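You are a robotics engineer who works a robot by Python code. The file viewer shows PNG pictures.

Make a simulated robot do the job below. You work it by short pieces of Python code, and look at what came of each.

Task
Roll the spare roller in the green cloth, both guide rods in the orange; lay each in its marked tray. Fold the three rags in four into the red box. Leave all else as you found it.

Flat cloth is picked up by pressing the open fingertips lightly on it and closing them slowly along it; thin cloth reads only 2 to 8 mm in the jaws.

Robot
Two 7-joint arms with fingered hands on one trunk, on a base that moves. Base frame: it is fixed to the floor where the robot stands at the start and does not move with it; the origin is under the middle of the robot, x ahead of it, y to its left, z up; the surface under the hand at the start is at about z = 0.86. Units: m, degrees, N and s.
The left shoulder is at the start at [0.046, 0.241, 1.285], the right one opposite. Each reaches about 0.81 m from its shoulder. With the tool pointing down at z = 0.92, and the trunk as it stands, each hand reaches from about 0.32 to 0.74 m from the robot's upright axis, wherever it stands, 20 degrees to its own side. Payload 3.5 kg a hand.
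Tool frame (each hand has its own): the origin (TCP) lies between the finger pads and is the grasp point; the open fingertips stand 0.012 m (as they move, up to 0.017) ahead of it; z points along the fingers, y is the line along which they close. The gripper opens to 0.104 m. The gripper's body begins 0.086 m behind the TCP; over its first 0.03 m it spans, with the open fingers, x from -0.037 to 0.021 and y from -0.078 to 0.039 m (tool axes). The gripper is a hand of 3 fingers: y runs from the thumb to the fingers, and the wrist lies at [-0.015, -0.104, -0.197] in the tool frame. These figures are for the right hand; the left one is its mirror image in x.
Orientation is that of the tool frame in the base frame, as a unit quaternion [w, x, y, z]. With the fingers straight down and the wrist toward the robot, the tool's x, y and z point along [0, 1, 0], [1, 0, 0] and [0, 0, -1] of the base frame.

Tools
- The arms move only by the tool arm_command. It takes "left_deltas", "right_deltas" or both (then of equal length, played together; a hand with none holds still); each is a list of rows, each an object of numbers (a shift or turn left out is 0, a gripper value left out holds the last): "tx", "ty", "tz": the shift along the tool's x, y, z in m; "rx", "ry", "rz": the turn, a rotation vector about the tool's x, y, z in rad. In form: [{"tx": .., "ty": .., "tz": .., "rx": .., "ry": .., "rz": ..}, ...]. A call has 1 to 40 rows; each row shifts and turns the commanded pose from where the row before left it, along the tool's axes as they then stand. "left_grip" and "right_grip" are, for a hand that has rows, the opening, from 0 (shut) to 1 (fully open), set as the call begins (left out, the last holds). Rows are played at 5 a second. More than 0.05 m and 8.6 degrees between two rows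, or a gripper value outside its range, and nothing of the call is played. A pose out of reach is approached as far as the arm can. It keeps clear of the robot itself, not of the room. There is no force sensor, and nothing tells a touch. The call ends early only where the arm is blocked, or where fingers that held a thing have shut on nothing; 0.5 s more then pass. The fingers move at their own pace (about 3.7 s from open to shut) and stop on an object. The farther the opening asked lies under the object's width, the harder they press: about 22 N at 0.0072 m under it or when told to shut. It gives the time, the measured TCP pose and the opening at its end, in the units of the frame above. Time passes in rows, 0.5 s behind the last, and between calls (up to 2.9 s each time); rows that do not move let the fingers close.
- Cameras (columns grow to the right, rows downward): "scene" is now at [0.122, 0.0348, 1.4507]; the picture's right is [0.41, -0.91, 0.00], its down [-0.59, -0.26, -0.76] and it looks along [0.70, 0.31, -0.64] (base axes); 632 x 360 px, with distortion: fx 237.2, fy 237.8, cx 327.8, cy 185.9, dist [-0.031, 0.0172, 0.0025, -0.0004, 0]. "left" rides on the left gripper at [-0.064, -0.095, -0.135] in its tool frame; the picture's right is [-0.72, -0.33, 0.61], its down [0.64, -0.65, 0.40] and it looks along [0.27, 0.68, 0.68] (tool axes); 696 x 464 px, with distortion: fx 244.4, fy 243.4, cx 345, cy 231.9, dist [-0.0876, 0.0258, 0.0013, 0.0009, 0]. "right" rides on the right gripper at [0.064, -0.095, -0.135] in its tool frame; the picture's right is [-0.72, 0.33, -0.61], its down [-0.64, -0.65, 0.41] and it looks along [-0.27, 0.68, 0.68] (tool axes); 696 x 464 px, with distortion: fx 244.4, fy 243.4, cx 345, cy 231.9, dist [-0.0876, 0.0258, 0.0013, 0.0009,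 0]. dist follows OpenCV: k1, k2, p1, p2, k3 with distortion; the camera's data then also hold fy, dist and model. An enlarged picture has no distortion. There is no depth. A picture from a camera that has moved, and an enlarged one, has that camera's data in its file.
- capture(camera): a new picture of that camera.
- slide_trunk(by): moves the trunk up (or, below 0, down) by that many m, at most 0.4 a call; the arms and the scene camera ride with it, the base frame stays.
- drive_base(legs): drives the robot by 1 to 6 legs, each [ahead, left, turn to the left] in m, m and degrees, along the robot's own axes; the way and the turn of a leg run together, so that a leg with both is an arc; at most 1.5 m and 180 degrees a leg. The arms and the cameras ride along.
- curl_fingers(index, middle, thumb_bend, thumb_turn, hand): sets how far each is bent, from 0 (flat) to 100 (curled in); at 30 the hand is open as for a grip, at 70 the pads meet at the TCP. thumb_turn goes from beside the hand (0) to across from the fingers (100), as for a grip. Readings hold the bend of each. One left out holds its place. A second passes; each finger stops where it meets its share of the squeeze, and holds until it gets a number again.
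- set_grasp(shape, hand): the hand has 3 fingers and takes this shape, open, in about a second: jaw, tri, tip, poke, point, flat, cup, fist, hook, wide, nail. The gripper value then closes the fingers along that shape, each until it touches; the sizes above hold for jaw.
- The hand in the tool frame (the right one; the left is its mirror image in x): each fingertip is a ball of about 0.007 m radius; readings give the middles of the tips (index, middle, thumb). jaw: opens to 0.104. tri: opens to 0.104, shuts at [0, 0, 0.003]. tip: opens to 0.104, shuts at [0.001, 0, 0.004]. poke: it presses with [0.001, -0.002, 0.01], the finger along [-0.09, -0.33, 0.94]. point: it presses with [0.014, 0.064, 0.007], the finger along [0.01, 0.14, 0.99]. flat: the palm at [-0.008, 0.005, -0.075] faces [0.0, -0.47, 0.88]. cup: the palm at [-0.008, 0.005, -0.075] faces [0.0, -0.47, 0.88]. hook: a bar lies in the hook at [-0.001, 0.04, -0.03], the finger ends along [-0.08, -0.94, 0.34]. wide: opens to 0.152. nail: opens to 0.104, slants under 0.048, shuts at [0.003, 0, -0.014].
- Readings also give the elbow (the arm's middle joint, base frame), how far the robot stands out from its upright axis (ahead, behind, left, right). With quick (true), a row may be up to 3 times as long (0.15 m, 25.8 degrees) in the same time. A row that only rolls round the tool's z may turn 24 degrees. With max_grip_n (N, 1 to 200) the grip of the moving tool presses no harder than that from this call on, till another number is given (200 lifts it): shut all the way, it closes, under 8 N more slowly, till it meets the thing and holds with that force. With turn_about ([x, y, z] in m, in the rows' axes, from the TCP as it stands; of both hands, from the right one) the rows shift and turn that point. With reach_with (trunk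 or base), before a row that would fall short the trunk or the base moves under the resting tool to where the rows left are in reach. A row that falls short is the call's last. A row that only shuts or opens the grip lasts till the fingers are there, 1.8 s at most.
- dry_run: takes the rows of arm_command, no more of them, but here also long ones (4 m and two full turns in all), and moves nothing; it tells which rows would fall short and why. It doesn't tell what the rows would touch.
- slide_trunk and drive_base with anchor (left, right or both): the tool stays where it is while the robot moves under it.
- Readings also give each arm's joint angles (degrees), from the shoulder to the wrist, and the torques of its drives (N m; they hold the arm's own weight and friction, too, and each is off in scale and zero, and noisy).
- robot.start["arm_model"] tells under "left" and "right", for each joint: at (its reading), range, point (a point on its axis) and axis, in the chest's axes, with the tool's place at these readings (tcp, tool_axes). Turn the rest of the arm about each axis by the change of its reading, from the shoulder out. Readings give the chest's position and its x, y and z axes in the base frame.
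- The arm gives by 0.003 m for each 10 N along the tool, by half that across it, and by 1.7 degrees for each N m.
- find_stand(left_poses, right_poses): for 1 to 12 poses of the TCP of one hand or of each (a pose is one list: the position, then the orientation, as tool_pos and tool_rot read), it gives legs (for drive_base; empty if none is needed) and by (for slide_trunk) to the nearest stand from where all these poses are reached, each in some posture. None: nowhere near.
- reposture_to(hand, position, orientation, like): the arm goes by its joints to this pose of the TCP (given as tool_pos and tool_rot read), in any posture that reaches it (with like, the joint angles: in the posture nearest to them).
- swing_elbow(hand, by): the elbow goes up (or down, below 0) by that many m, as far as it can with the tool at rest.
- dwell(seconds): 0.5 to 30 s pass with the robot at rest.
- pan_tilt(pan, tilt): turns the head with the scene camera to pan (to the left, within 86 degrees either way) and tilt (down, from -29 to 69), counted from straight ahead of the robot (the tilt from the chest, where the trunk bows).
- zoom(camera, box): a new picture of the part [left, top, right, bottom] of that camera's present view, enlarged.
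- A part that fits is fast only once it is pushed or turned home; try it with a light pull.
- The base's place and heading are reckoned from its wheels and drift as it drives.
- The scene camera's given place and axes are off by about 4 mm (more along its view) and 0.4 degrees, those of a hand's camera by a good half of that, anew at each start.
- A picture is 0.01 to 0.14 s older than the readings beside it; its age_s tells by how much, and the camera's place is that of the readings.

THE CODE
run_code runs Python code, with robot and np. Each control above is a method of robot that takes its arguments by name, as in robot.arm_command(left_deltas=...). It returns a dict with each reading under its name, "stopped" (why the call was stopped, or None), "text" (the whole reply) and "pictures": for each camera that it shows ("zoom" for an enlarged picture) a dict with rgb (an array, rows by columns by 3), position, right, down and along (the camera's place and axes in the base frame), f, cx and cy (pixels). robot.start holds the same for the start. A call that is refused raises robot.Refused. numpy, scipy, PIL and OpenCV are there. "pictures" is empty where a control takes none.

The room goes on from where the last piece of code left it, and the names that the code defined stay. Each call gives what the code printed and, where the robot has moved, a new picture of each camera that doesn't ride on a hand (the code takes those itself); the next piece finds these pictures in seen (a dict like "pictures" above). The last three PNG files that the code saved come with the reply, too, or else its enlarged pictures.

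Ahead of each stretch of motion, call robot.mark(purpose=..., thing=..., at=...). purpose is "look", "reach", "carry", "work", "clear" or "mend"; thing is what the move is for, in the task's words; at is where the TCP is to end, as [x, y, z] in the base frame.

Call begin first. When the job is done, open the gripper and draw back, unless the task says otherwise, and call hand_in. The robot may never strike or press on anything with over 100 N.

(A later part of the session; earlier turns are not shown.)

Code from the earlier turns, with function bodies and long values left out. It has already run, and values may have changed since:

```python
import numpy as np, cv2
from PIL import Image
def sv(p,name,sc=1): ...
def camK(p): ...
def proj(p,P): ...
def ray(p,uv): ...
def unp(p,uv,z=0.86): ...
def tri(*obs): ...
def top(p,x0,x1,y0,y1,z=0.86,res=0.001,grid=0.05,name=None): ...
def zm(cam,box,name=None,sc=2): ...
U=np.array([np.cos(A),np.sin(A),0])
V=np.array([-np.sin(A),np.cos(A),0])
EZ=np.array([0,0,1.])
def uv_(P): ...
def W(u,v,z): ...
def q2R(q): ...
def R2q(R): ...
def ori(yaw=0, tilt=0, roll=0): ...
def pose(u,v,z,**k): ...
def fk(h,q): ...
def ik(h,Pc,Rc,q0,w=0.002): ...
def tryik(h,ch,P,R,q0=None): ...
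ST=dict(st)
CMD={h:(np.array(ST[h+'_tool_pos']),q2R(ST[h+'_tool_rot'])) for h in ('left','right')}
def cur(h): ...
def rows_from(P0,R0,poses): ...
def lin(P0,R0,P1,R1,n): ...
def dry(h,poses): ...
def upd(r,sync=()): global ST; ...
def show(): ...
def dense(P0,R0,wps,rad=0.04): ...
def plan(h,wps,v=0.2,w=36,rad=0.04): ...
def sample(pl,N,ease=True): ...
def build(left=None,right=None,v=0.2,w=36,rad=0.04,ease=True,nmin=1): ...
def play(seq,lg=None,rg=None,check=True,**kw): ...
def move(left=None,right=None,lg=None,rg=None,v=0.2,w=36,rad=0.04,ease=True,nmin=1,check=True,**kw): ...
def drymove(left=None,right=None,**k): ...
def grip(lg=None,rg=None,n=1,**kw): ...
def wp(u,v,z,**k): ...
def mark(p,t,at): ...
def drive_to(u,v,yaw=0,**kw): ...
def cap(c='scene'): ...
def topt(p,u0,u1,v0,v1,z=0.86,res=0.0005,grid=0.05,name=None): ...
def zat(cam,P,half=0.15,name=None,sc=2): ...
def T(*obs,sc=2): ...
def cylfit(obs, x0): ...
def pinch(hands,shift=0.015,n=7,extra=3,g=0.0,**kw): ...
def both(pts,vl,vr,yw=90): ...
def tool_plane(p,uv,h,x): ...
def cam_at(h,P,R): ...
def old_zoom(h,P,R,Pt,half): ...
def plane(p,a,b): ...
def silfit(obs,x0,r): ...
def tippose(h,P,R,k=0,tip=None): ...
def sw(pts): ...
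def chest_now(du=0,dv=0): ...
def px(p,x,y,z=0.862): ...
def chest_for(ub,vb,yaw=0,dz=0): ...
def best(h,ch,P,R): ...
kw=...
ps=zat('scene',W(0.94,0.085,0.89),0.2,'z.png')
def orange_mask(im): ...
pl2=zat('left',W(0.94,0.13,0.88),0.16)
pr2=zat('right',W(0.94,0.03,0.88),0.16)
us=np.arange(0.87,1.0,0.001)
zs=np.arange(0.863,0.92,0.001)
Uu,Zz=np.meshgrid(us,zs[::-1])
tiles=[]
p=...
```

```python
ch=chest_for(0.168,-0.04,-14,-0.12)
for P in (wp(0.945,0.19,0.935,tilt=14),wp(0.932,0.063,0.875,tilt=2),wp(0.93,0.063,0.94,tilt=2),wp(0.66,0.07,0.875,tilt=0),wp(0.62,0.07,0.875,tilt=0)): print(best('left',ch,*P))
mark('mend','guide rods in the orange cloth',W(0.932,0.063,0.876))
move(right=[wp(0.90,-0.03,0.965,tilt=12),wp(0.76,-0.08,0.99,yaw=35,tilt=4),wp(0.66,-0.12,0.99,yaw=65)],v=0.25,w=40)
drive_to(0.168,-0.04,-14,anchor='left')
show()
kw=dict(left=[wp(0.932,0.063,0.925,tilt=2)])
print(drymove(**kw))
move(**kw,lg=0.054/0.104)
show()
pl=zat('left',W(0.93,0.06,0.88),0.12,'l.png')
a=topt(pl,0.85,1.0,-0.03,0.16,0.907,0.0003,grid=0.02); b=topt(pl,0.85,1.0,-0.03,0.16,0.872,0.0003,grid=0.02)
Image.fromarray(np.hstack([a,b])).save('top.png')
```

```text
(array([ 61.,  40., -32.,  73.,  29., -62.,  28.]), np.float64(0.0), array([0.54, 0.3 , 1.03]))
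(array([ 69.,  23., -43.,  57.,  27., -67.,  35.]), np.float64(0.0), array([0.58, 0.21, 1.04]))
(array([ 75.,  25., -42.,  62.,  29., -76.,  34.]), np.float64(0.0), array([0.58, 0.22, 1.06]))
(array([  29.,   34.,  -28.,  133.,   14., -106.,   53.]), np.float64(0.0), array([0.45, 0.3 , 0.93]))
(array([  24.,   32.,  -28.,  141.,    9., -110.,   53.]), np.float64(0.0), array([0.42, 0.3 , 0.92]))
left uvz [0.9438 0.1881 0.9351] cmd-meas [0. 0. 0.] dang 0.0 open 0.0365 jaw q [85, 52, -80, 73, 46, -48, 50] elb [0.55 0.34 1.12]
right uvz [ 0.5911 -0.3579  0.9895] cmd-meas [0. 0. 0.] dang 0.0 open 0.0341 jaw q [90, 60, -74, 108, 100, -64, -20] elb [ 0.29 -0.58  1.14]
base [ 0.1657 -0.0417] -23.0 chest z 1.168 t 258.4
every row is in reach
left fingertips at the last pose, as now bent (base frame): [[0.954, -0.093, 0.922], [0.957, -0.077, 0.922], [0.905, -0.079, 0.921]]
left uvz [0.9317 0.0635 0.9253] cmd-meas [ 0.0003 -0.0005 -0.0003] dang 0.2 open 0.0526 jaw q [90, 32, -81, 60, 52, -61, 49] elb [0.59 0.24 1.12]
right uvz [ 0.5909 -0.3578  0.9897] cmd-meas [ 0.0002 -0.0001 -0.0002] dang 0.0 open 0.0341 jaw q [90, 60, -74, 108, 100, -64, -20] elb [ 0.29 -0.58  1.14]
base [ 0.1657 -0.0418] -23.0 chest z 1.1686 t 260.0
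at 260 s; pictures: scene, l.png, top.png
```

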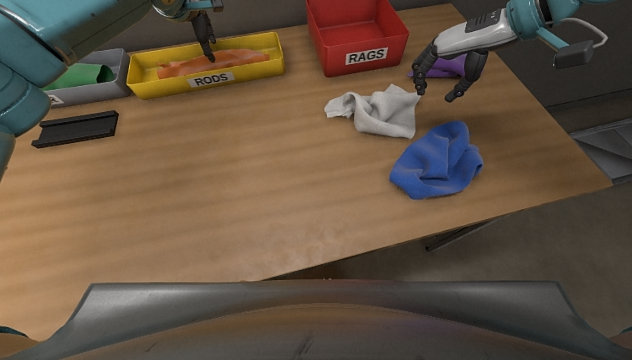

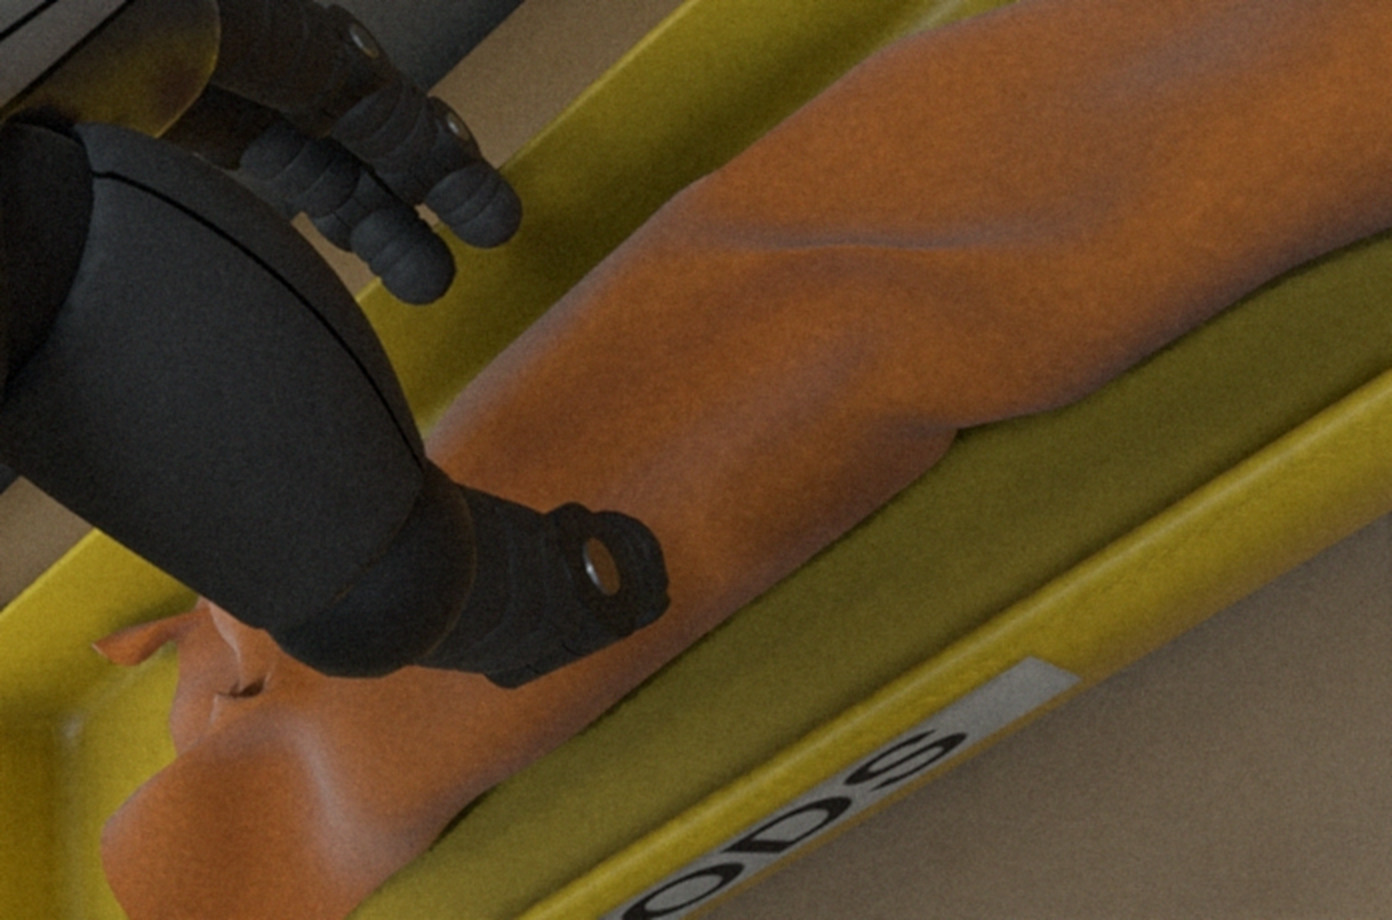

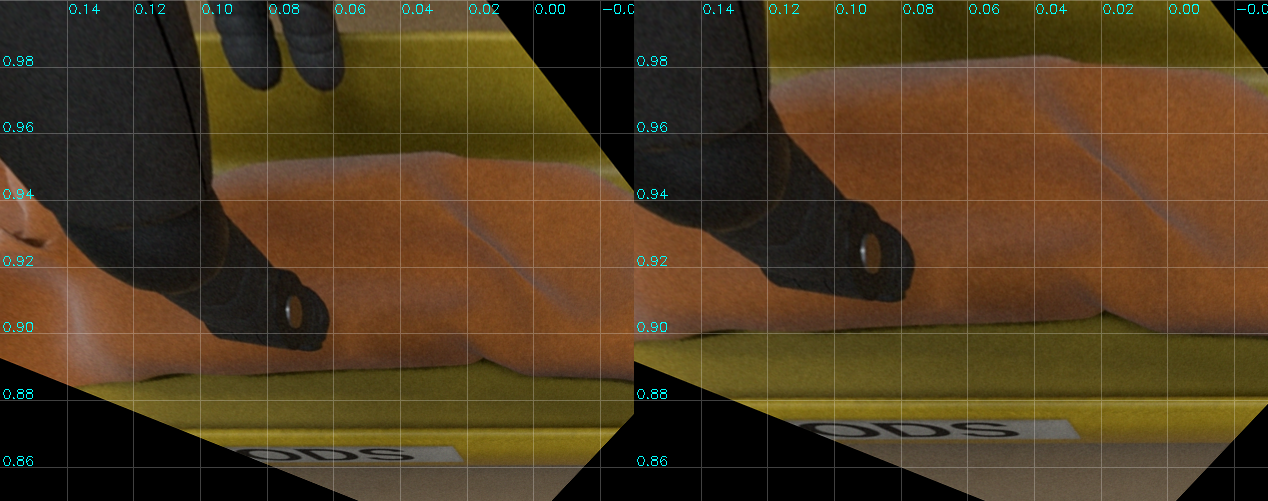

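```python
def gap(h): return float((CMD[h][0]-cur(h)[0])[2])
move(left=[wp(0.933,0.063,0.885,tilt=2)],v=0.07); print(gap('left'))
if gap('left')>-0.002:
    move(left=[wp(0.933,0.063,0.8755,tilt=2)],v=0.04); print(gap('left'))
    if gap('left')>-0.005:
        grip(lg=0,n=1,max_grip_n=10)
show(); print(ST['left_fingertips'])
pl=zat('left',W(0.93,0.06,0.88),0.10,'l.png'); zat('scene',W(0.93,0.08,0.88),0.22,'z.png')
```

```text
-0.00039999999999995595
-0.0010000000000000009
left uvz [0.9328 0.0624 0.8775] cmd-meas [ 0.0002  0.0006 -0.002 ] dang 0.3 open 0.0048 jaw q [85, 30, -81, 56, 50, -56, 49] elb [0.59 0.23 1.1 ]
right uvz [ 0.5907 -0.3579  0.9897] cmd-meas [ 0.0004  0.     -0.0002] dang 0.0 open 0.0341 jaw q [90, 60, -74, 108, 100, -64, -20] elb [ 0.29 -0.58  1.14]
base [ 0.1656 -0.0418] -23.0 chest z 1.1686 t 265.3
[[-0.0055, 0.0031, 0.0039], [0.0108, 0.0066, 0.0038], [0.0017, -0.0232, 0.0035]]
at 266 s; pictures: scene, l.png, z.png
```

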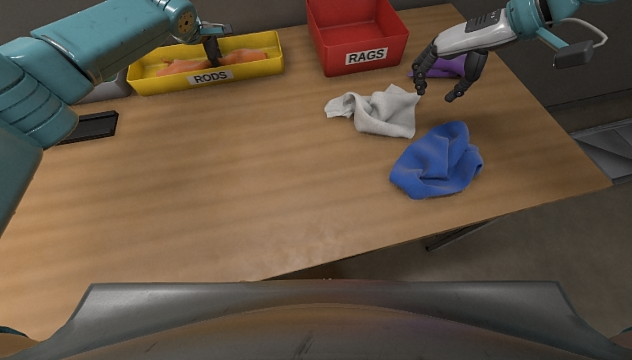

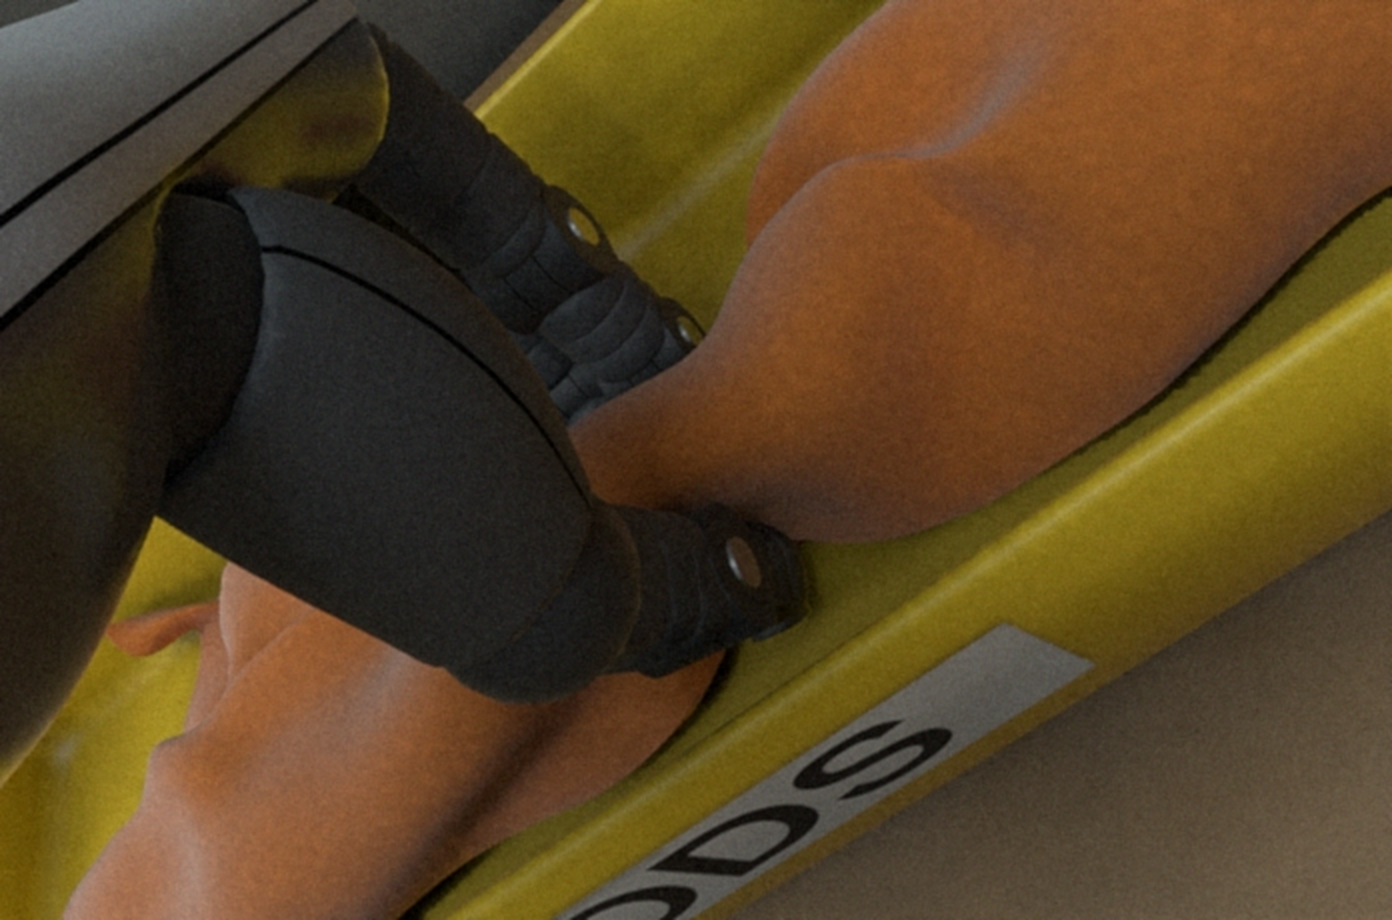

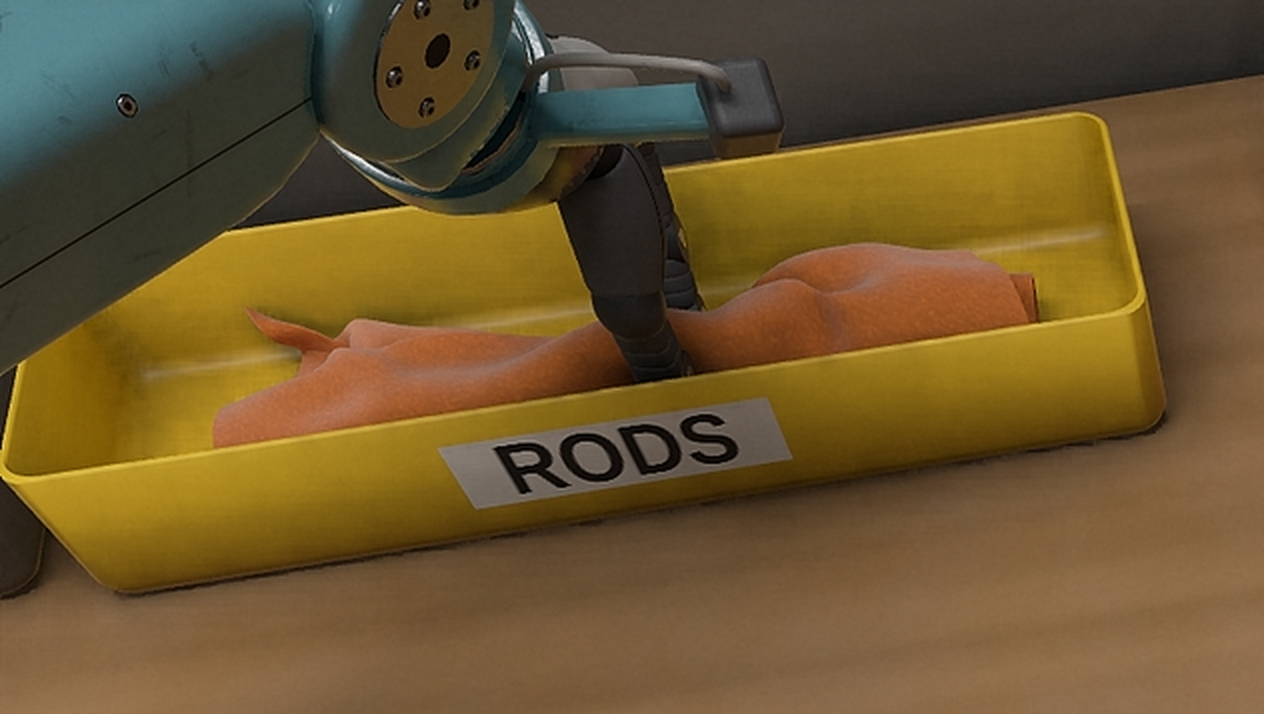

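```python
move(left=[wp(0.938,0.063,0.897,tilt=2)],v=0.05)
show(); print(ST['left_fingertips'], ST['left_joint torques'])
pl=zat('left',W(0.93,0.06,0.89),0.16,'l.png'); zat('scene',W(0.93,0.08,0.88),0.22,'z.png')
```

```text
left uvz [0.9382 0.0626 0.897 ] cmd-meas [-0.0002  0.0004  0.    ] dang 0.3 open 0.0034 jaw q [87, 30, -80, 55, 51, -58, 47] elb [0.59 0.23 1.11]
right uvz [ 0.5913 -0.3578  0.9896] cmd-meas [-0.0002 -0.0001 -0.0001] dang 0.0 open 0.0341 jaw q [90, 60, -74, 108, 100, -64, -20] elb [ 0.29 -0.58  1.14]
base [ 0.1657 -0.0418] -23.0 chest z 1.1685 t 267.0
[[-0.0063, 0.0005, 0.0032], [0.0115, 0.0013, 0.0029], [0.0003, -0.0152, 0.0022]] [15.92, 1.11, 4.44, 1.16, -0.35, 0.47, 0.07]
at 267 s; pictures: scene, l.png, z.png
```

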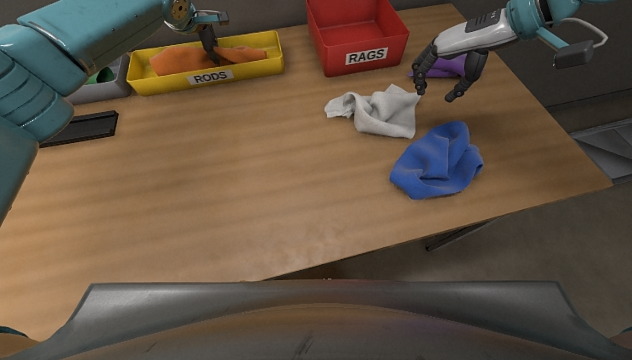

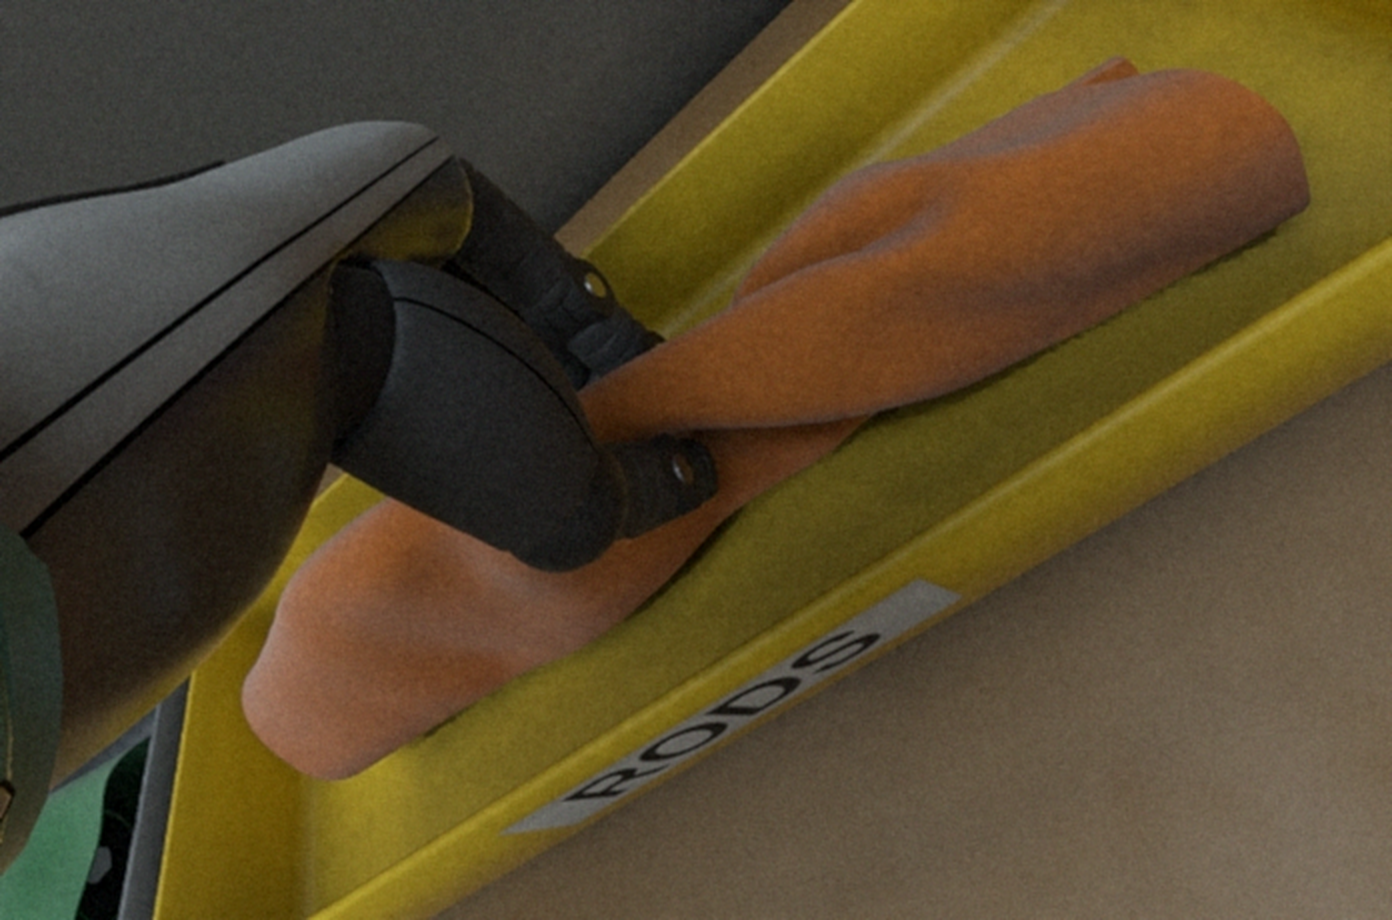

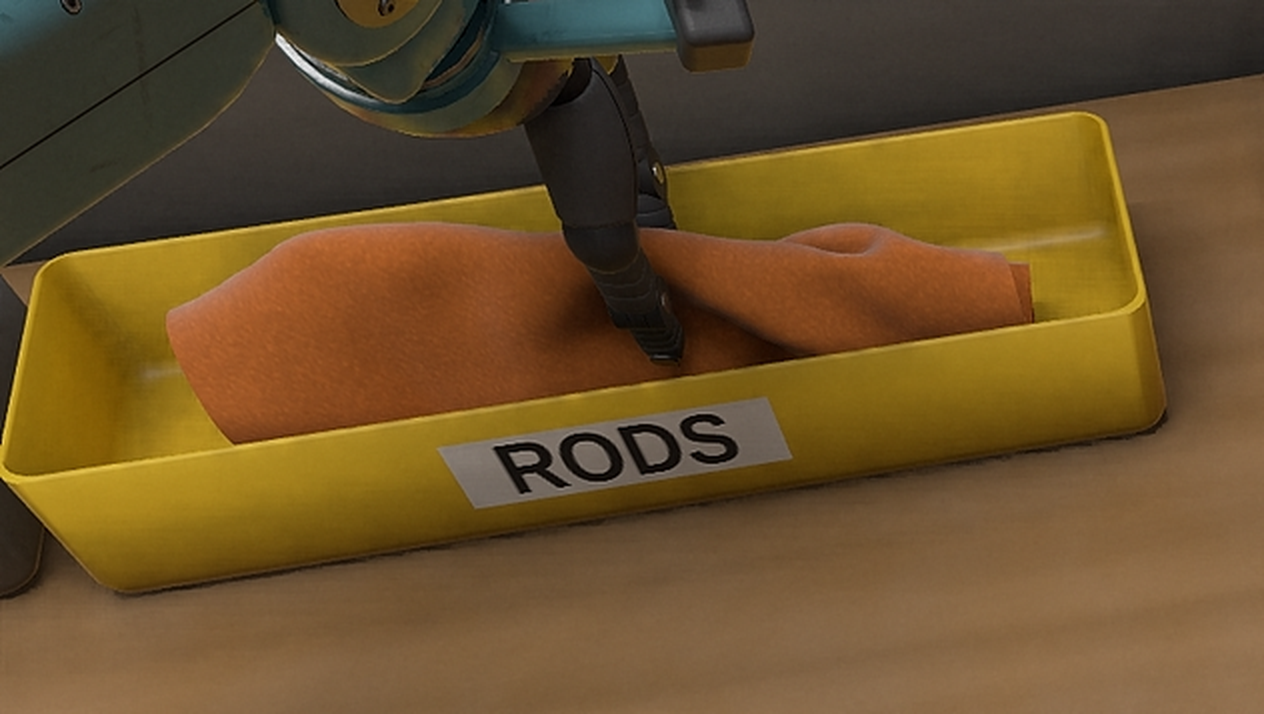

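```python
move(left=[wp(0.938,0.063,0.884,tilt=2)],v=0.05); print(gap('left'))
grip(lg=0.036/0.104,n=1,max_grip_n=200)
move(left=[wp(0.938,0.066,0.925,tilt=2)],v=0.08)
show()
pl=zat('left',W(0.93,0.06,0.89),0.16,'l.png'); ps=zat('scene',W(0.93,0.08,0.88),0.22,'z.png')
pr=zat('right',W(0.93,0.02,0.88),0.1,'r.png')
```

```text
-0.0039000000000000146
left uvz [0.9379 0.0658 0.9253] cmd-meas [ 0.0001  0.0002 -0.0003] dang 0.3 open 0.0366 jaw q [89, 31, -78, 57, 52, -61, 46] elb [0.59 0.23 1.12]
right uvz [ 0.5911 -0.3578  0.9896] cmd-meas [ 0.     -0.0001 -0.0001] dang 0.0 open 0.0341 jaw q [90, 60, -74, 108, 100, -64, -20] elb [ 0.29 -0.58  1.14]
base [ 0.1657 -0.0418] -23.0 chest z 1.1686 t 270.8
at 271 s; pictures: scene, l.png, z.png, r.png
```

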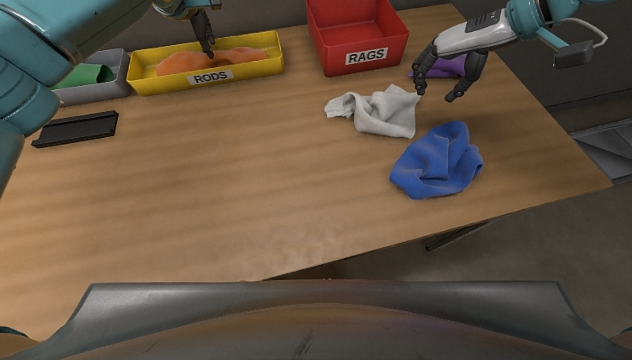

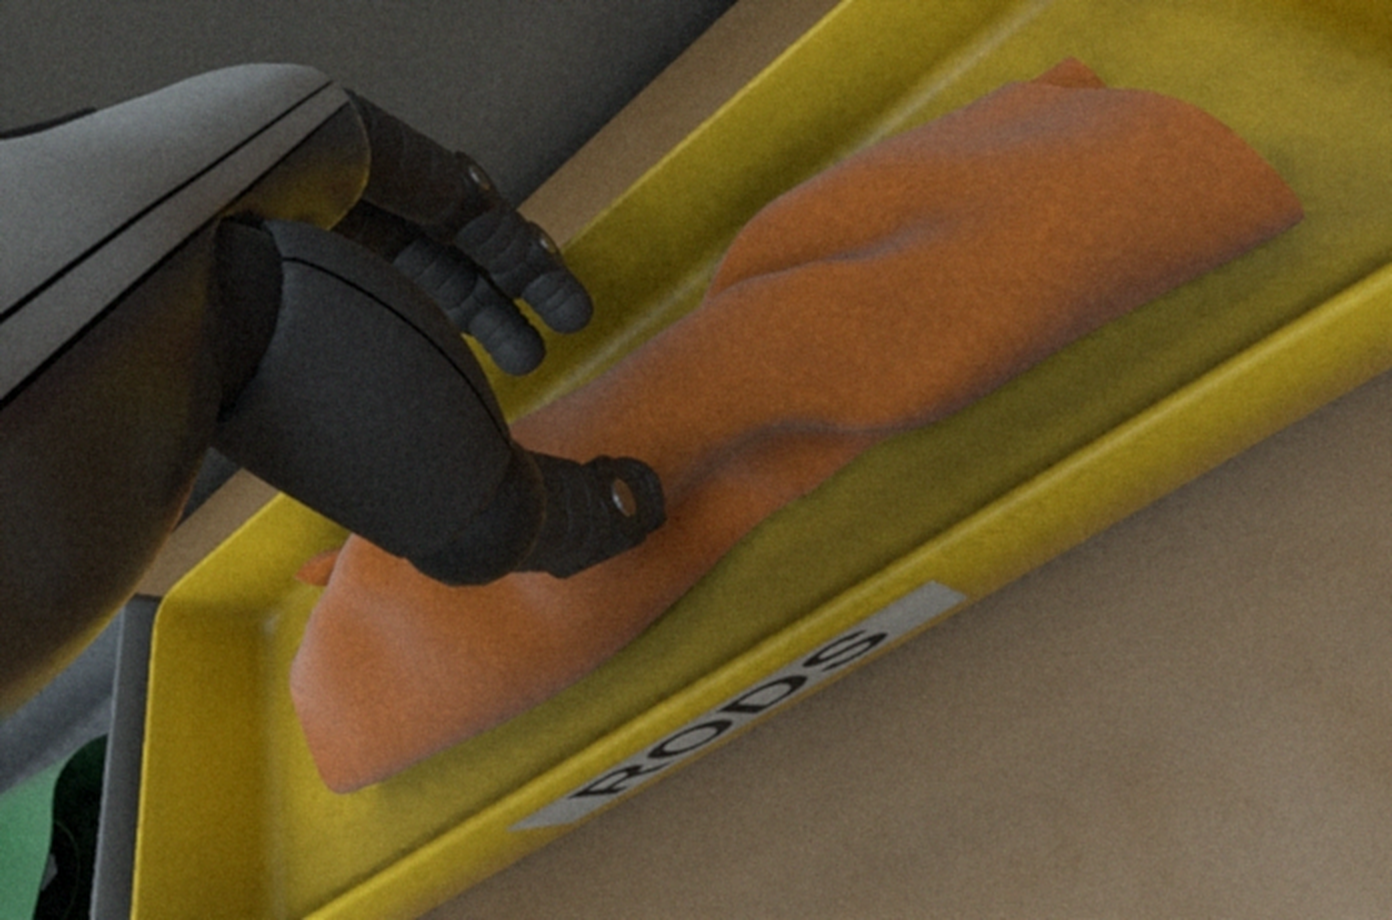

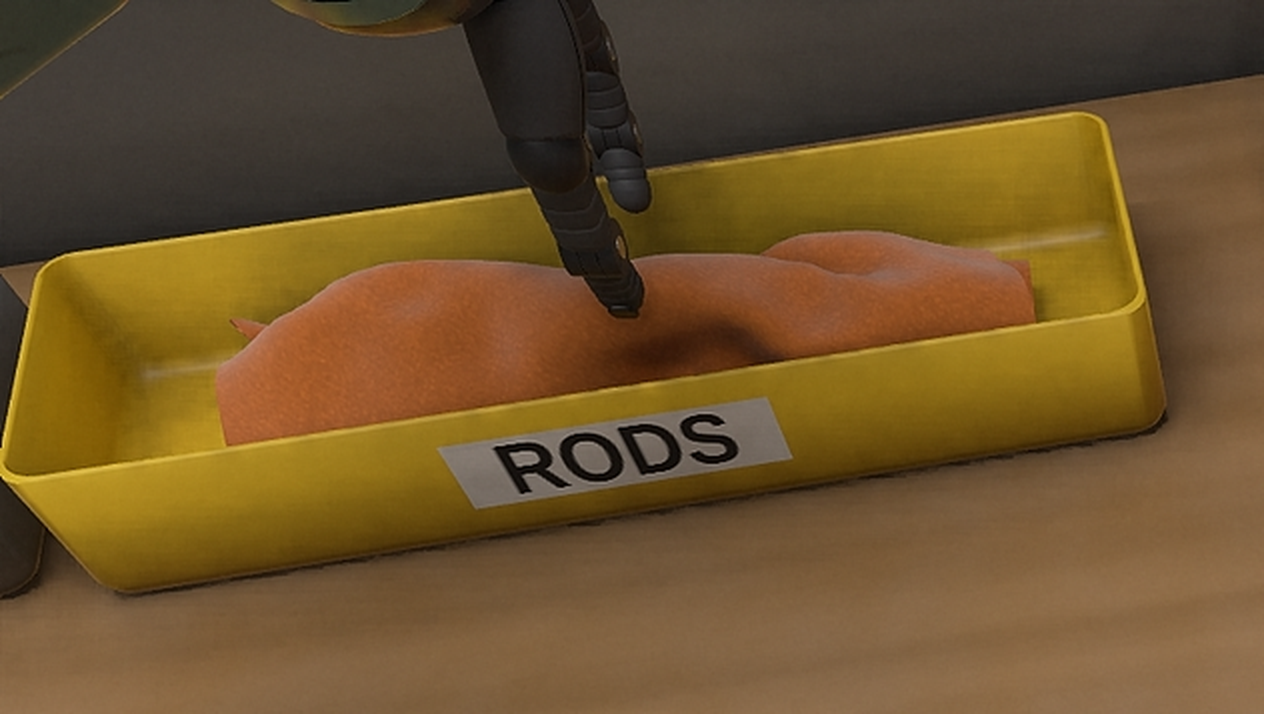

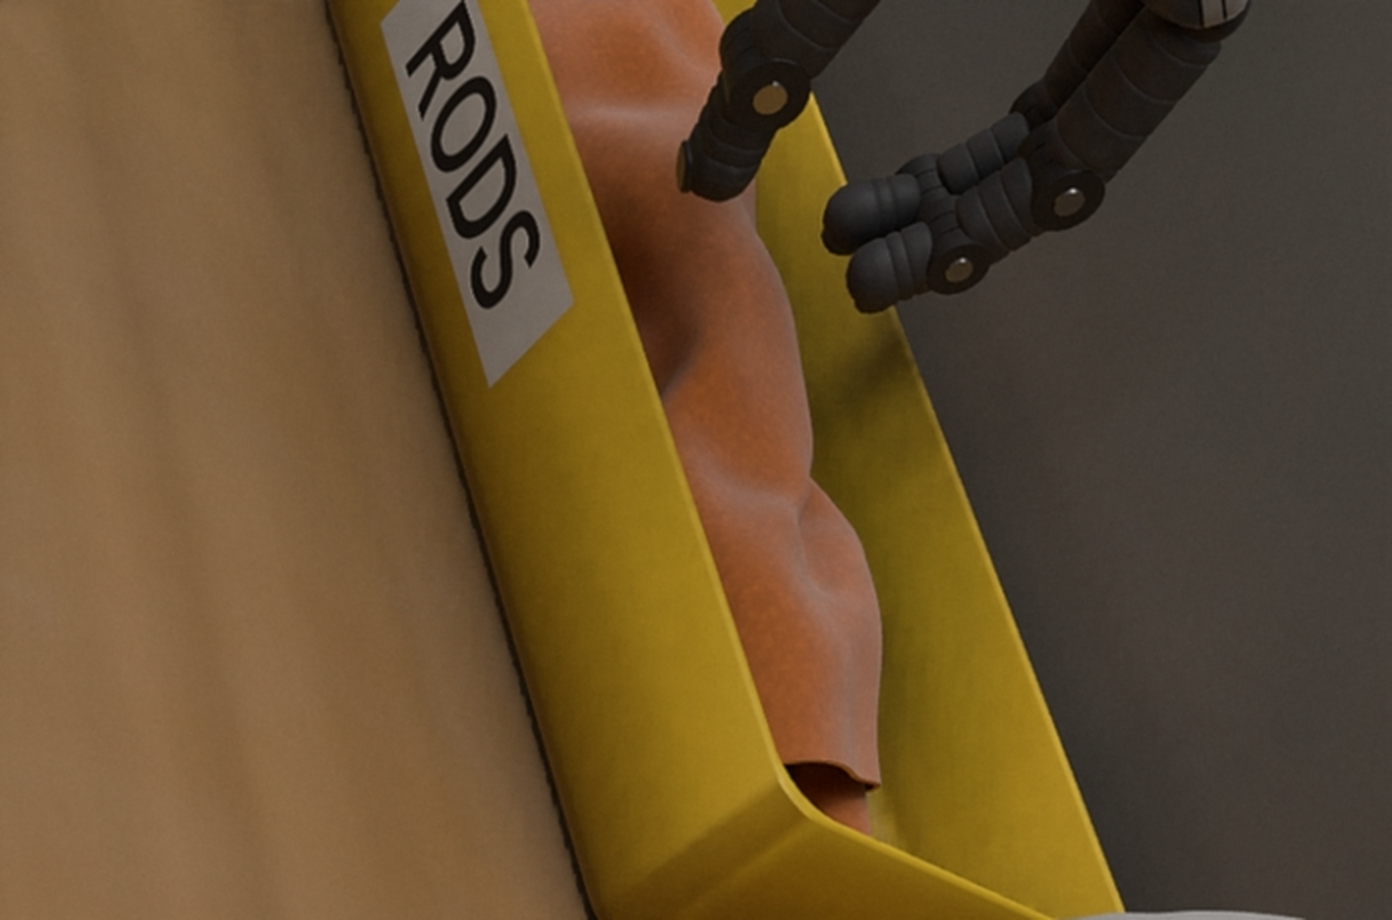

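```python
def sections(pics,vs,maskf,u0=0.87,u1=1.0,z0=0.863,z1=0.92,name='sec.png'):
    us=np.arange(u0,u1,0.001); zs=np.arange(z0,z1,0.001)
    Uu,Zz=np.meshgrid(us,zs[::-1]); tiles=[]
    for v in vs:
        P=Uu.reshape(-1,1)*U+v*V+Zz.reshape(-1,1)*EZ
        out=np.zeros(Uu.shape+(3,),np.uint8)
        for k,p in enumerate(pics):
            m=maskf(p['rgb']).astype(np.uint8)*255
            uv=np.nan_to_num(proj(p,P),nan=-10).astype(np.float32).reshape(Uu.shape+(2,))
            out[...,k]=cv2.remap(m,uv[...,0],uv[...,1],cv2.INTER_NEAREST,borderValue=120)
        out=cv2.resize(out,None,fx=3.4,fy=3.4,interpolation=cv2.INTER_NEAREST)
        for g in np.arange(np.ceil(u0/0.02)*0.02,u1,0.02): x=int((g-u0)*3400); cv2.line(out,(x,0),(x,999),(90,90,90),1); cv2.putText(out,'%.2f'%g,(x,out.shape[0]-3),0,0.35,(255,128,0),1)
        for g in np.arange(0.88,z1,0.02): y=int((zs[-1]-g)*3400); cv2.line(out,(0,y),(999,y),(90,90,90),1); cv2.putText(out,'%.2f'%g,(0,y),0,0.35,(255,128,0),1)
        cv2.putText(out,'v=%.3f'%v,(200,14),0,0.5,(255,128,0),1); tiles.append(out)
    Image.fromarray(np.vstack([np.hstack(tiles[i:i+3]) for i in range(0,len(tiles),3)])).save(name)
sections((ps,pl,pr),(0.045,0.03,0.015,0.0,-0.015,-0.03),orange_mask)
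topt(pl,0.87,1.0,-0.09,0.12,0.888,0.0002,grid=0.01,name='top.png')
```

```text
at 271 s; pictures: sec.png, top.png
```

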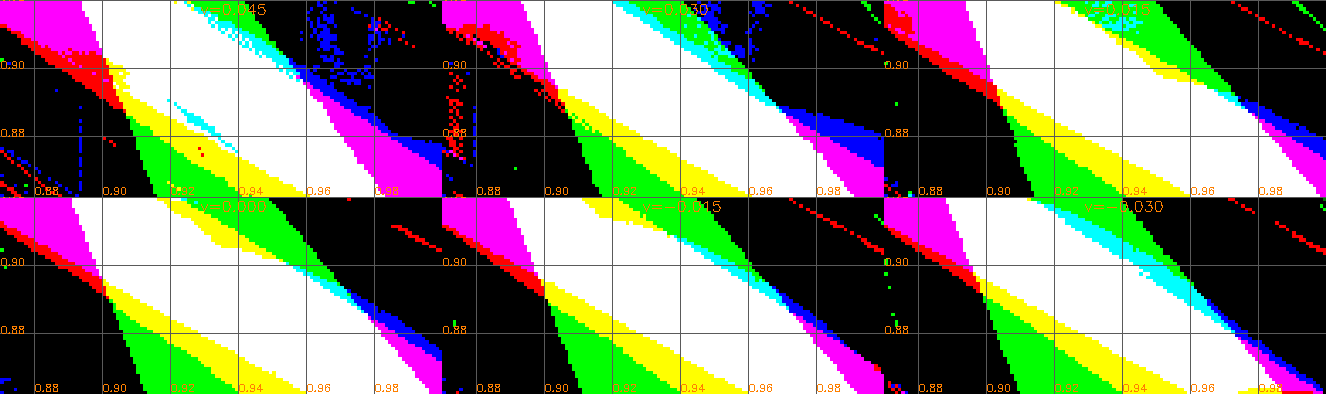

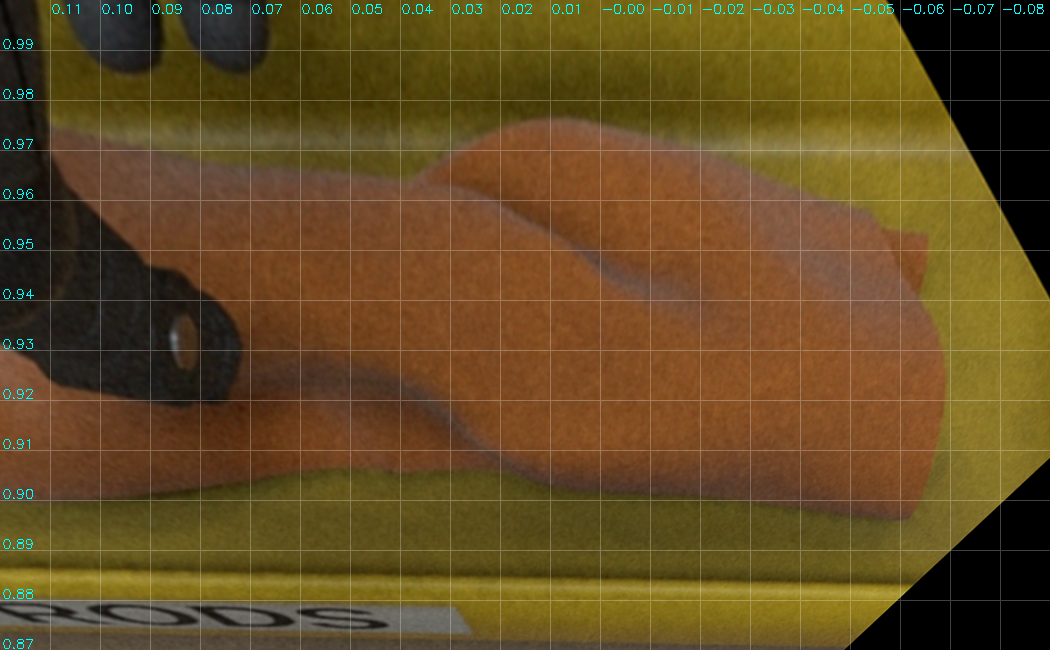

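```python
mark('mend','orange cloth',W(0.93,0.07,1.1))
move(left=[wp(0.943,0.055,0.901,tilt=2)],v=0.05); print(gap('left'))
grip(lg=0,n=1); 
show(); print(ST['left_fingertips'])
if gap('left')>-0.008:
    move(left=[wp(0.94,0.062,0.935,tilt=2)],v=0.04)
show(); print(ST['left_fingertips'], ST['left_joint torques'])
pl=zat('left',W(0.93,0.06,0.89),0.16,'l.png'); ps=zat('scene',W(0.93,0.08,0.90),0.22,'z.png')
pr=zat('right',W(0.93,0.02,0.88),0.1,'r.png')
```

```text
9.999999999998899e-05
left uvz [0.9433 0.0546 0.9015] cmd-meas [-0.0003  0.0004 -0.0005] dang 0.3 open 0.0 jaw q [88, 28, -81, 52, 52, -58, 46] elb [0.6  0.22 1.11]
right uvz [ 0.591  -0.3579  0.9896] cmd-meas [ 0.0001  0.     -0.0001] dang 0.0 open 0.0341 jaw q [90, 60, -74, 108, 100, -64, -20] elb [ 0.29 -0.58  1.14]
base [ 0.1657 -0.0418] -23.0 chest z 1.1674 t 274.5
[[-0.0058, 0.0025, 0.0037], [0.0112, 0.0008, 0.0045], [0.0, -0.0121, 0.0044]]
left uvz [0.9407 0.0619 0.9346] cmd-meas [-0.0007  0.0001  0.0004] dang 0.3 open 0.0 jaw q [91, 30, -79, 56, 53, -62, 46] elb [0.6  0.23 1.13]
right uvz [ 0.5914 -0.3579  0.9896] cmd-meas [-0.0003  0.     -0.0001] dang 0.0 open 0.0341 jaw q [90, 60, -74, 108, 100, -64, -20] elb [ 0.29 -0.58  1.14]
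base [ 0.1657 -0.0418] -23.0 chest z 1.1674 t 276.5
[[-0.0053, 0.002, 0.0039], [0.0119, -0.0018, 0.0028], [0.0, -0.0121, 0.0044]] [16.73, 0.82, 4.88, 1.08, -0.45, 0.62, 0.06]
at 277 s; pictures: scene, l.png, z.png, r.png
```

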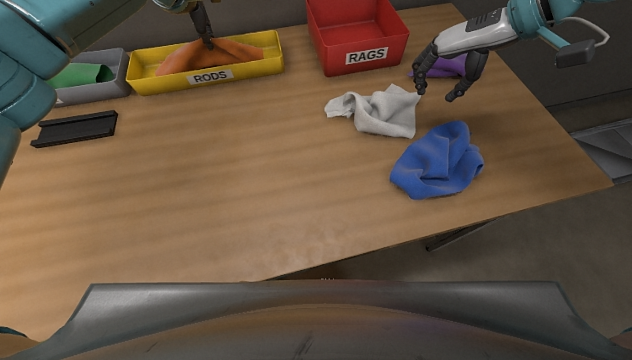

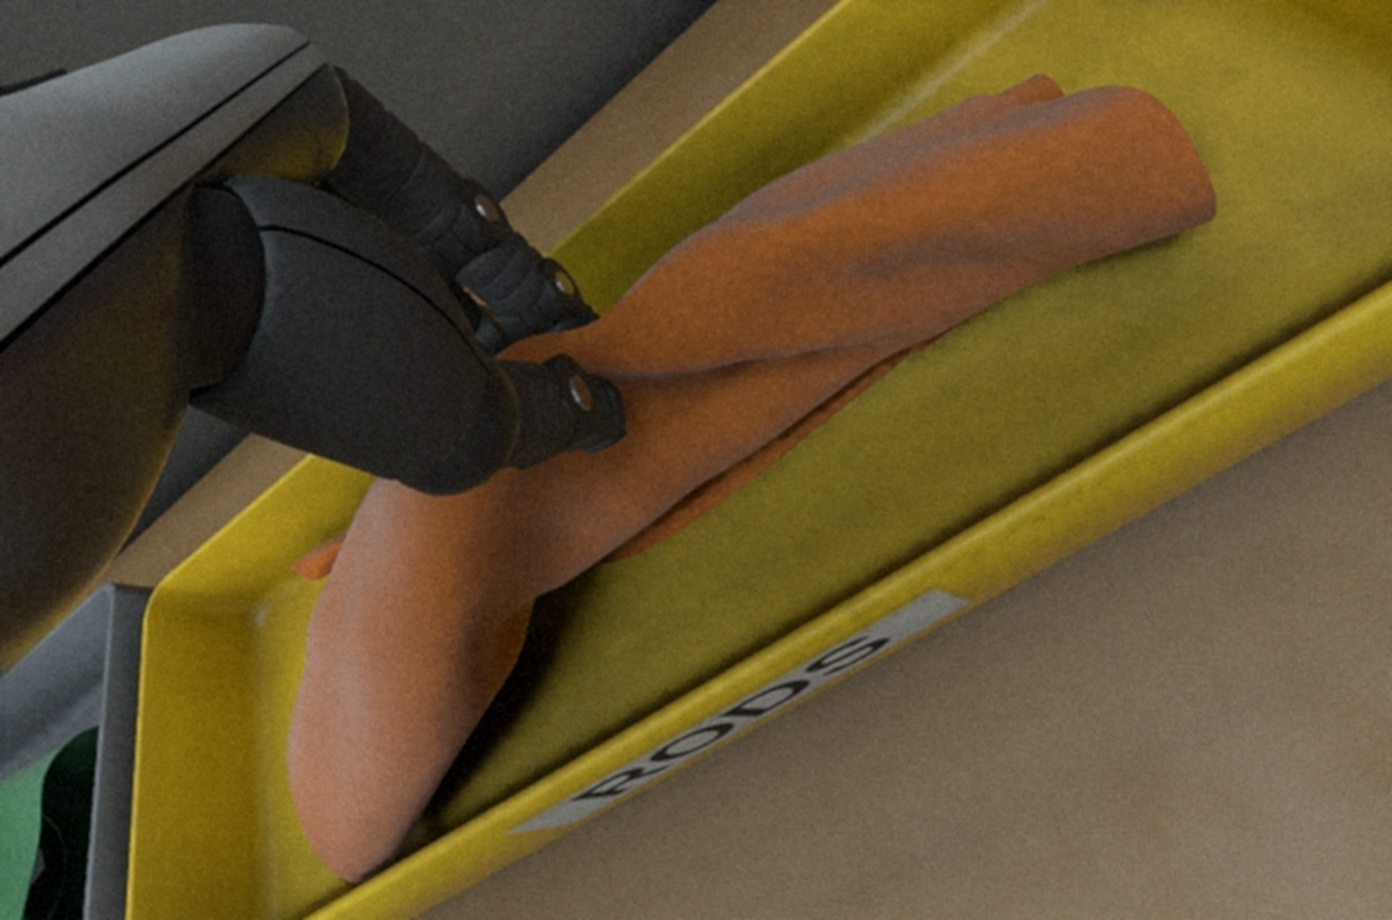

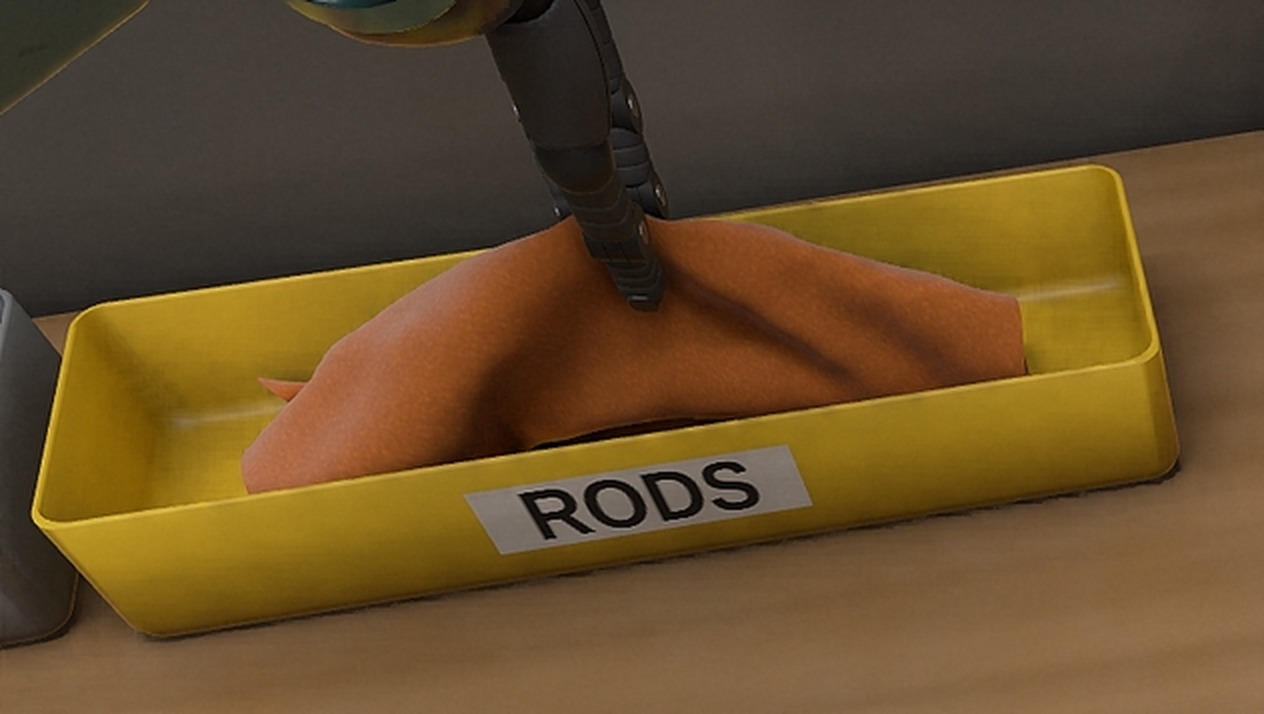

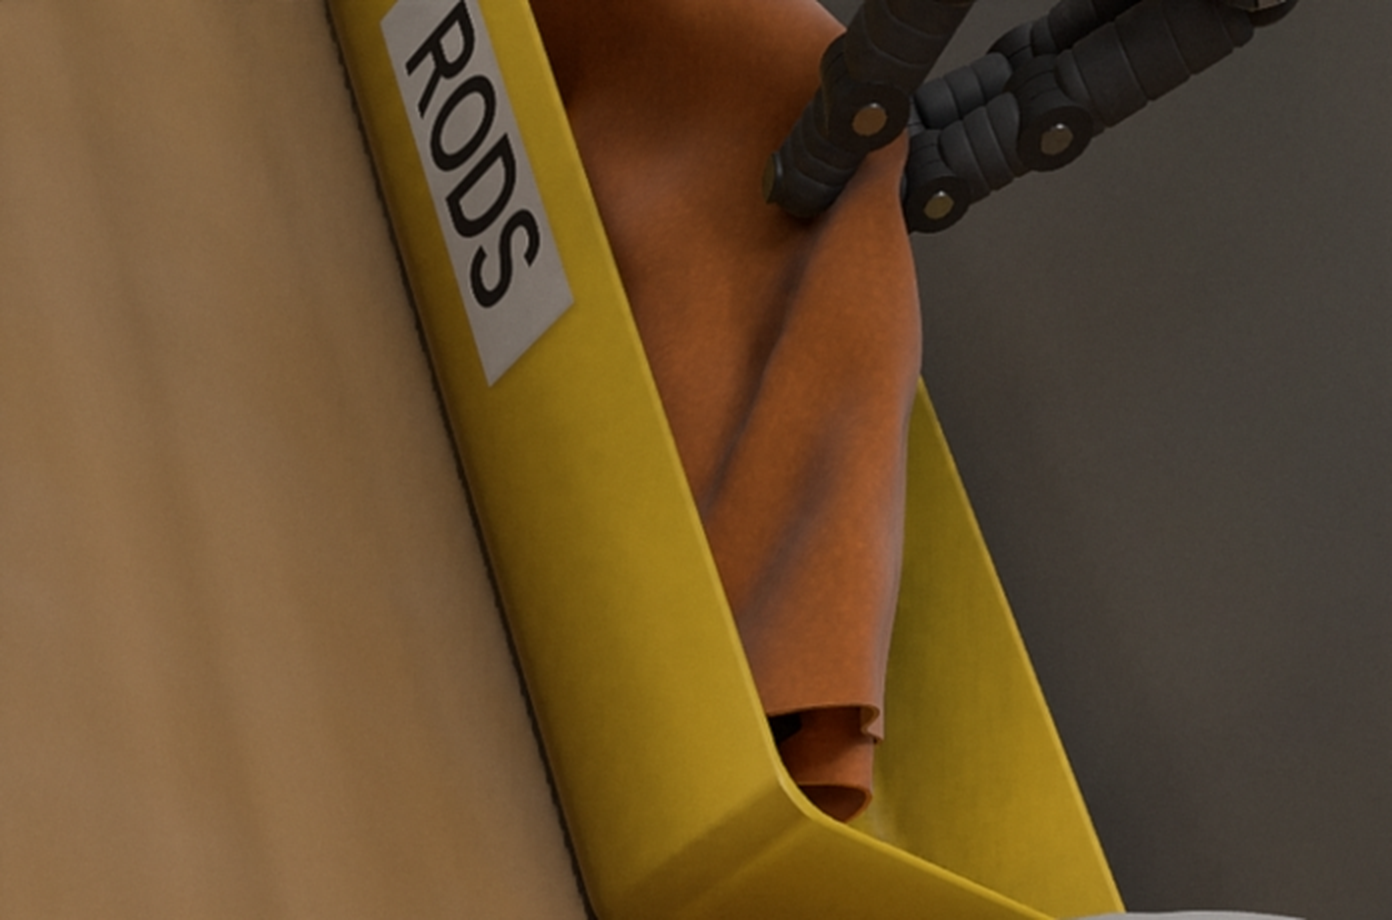

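```python
move(left=[wp(0.915,0.068,0.995,tilt=2)],v=0.04)
show(); print(ST['left_fingertips'], ST['left_joint torques'])
pl=zat('left',W(0.93,0.06,0.90),0.2,'l.png'); ps=zat('scene',W(0.93,0.08,0.92),0.22,'z.png')
pr=zat('right',W(0.93,0.04,0.90),0.14,'r.png')
```

```text
left uvz [0.9157 0.0678 0.9945] cmd-meas [-0.0007  0.0002  0.0005] dang 0.3 open 0.0 jaw q [96, 36, -79, 68, 56, -70, 49] elb [0.59 0.26 1.16]
right uvz [ 0.5913 -0.3577  0.9896] cmd-meas [-0.0002 -0.0002 -0.0001] dang 0.0 open 0.0341 jaw q [90, 60, -74, 108, 100, -64, -20] elb [ 0.29 -0.58  1.14]
base [ 0.1657 -0.0418] -23.0 chest z 1.1671 t 279.9
[[-0.0063, 0.0034, 0.0047], [0.0119, -0.0018, 0.0028], [0.0, -0.0121, 0.0044]] [15.88, -0.25, 5.64, 0.59, -0.54, 0.69, 0.07]
at 281 s; pictures: scene, l.png, z.png, r.png
```

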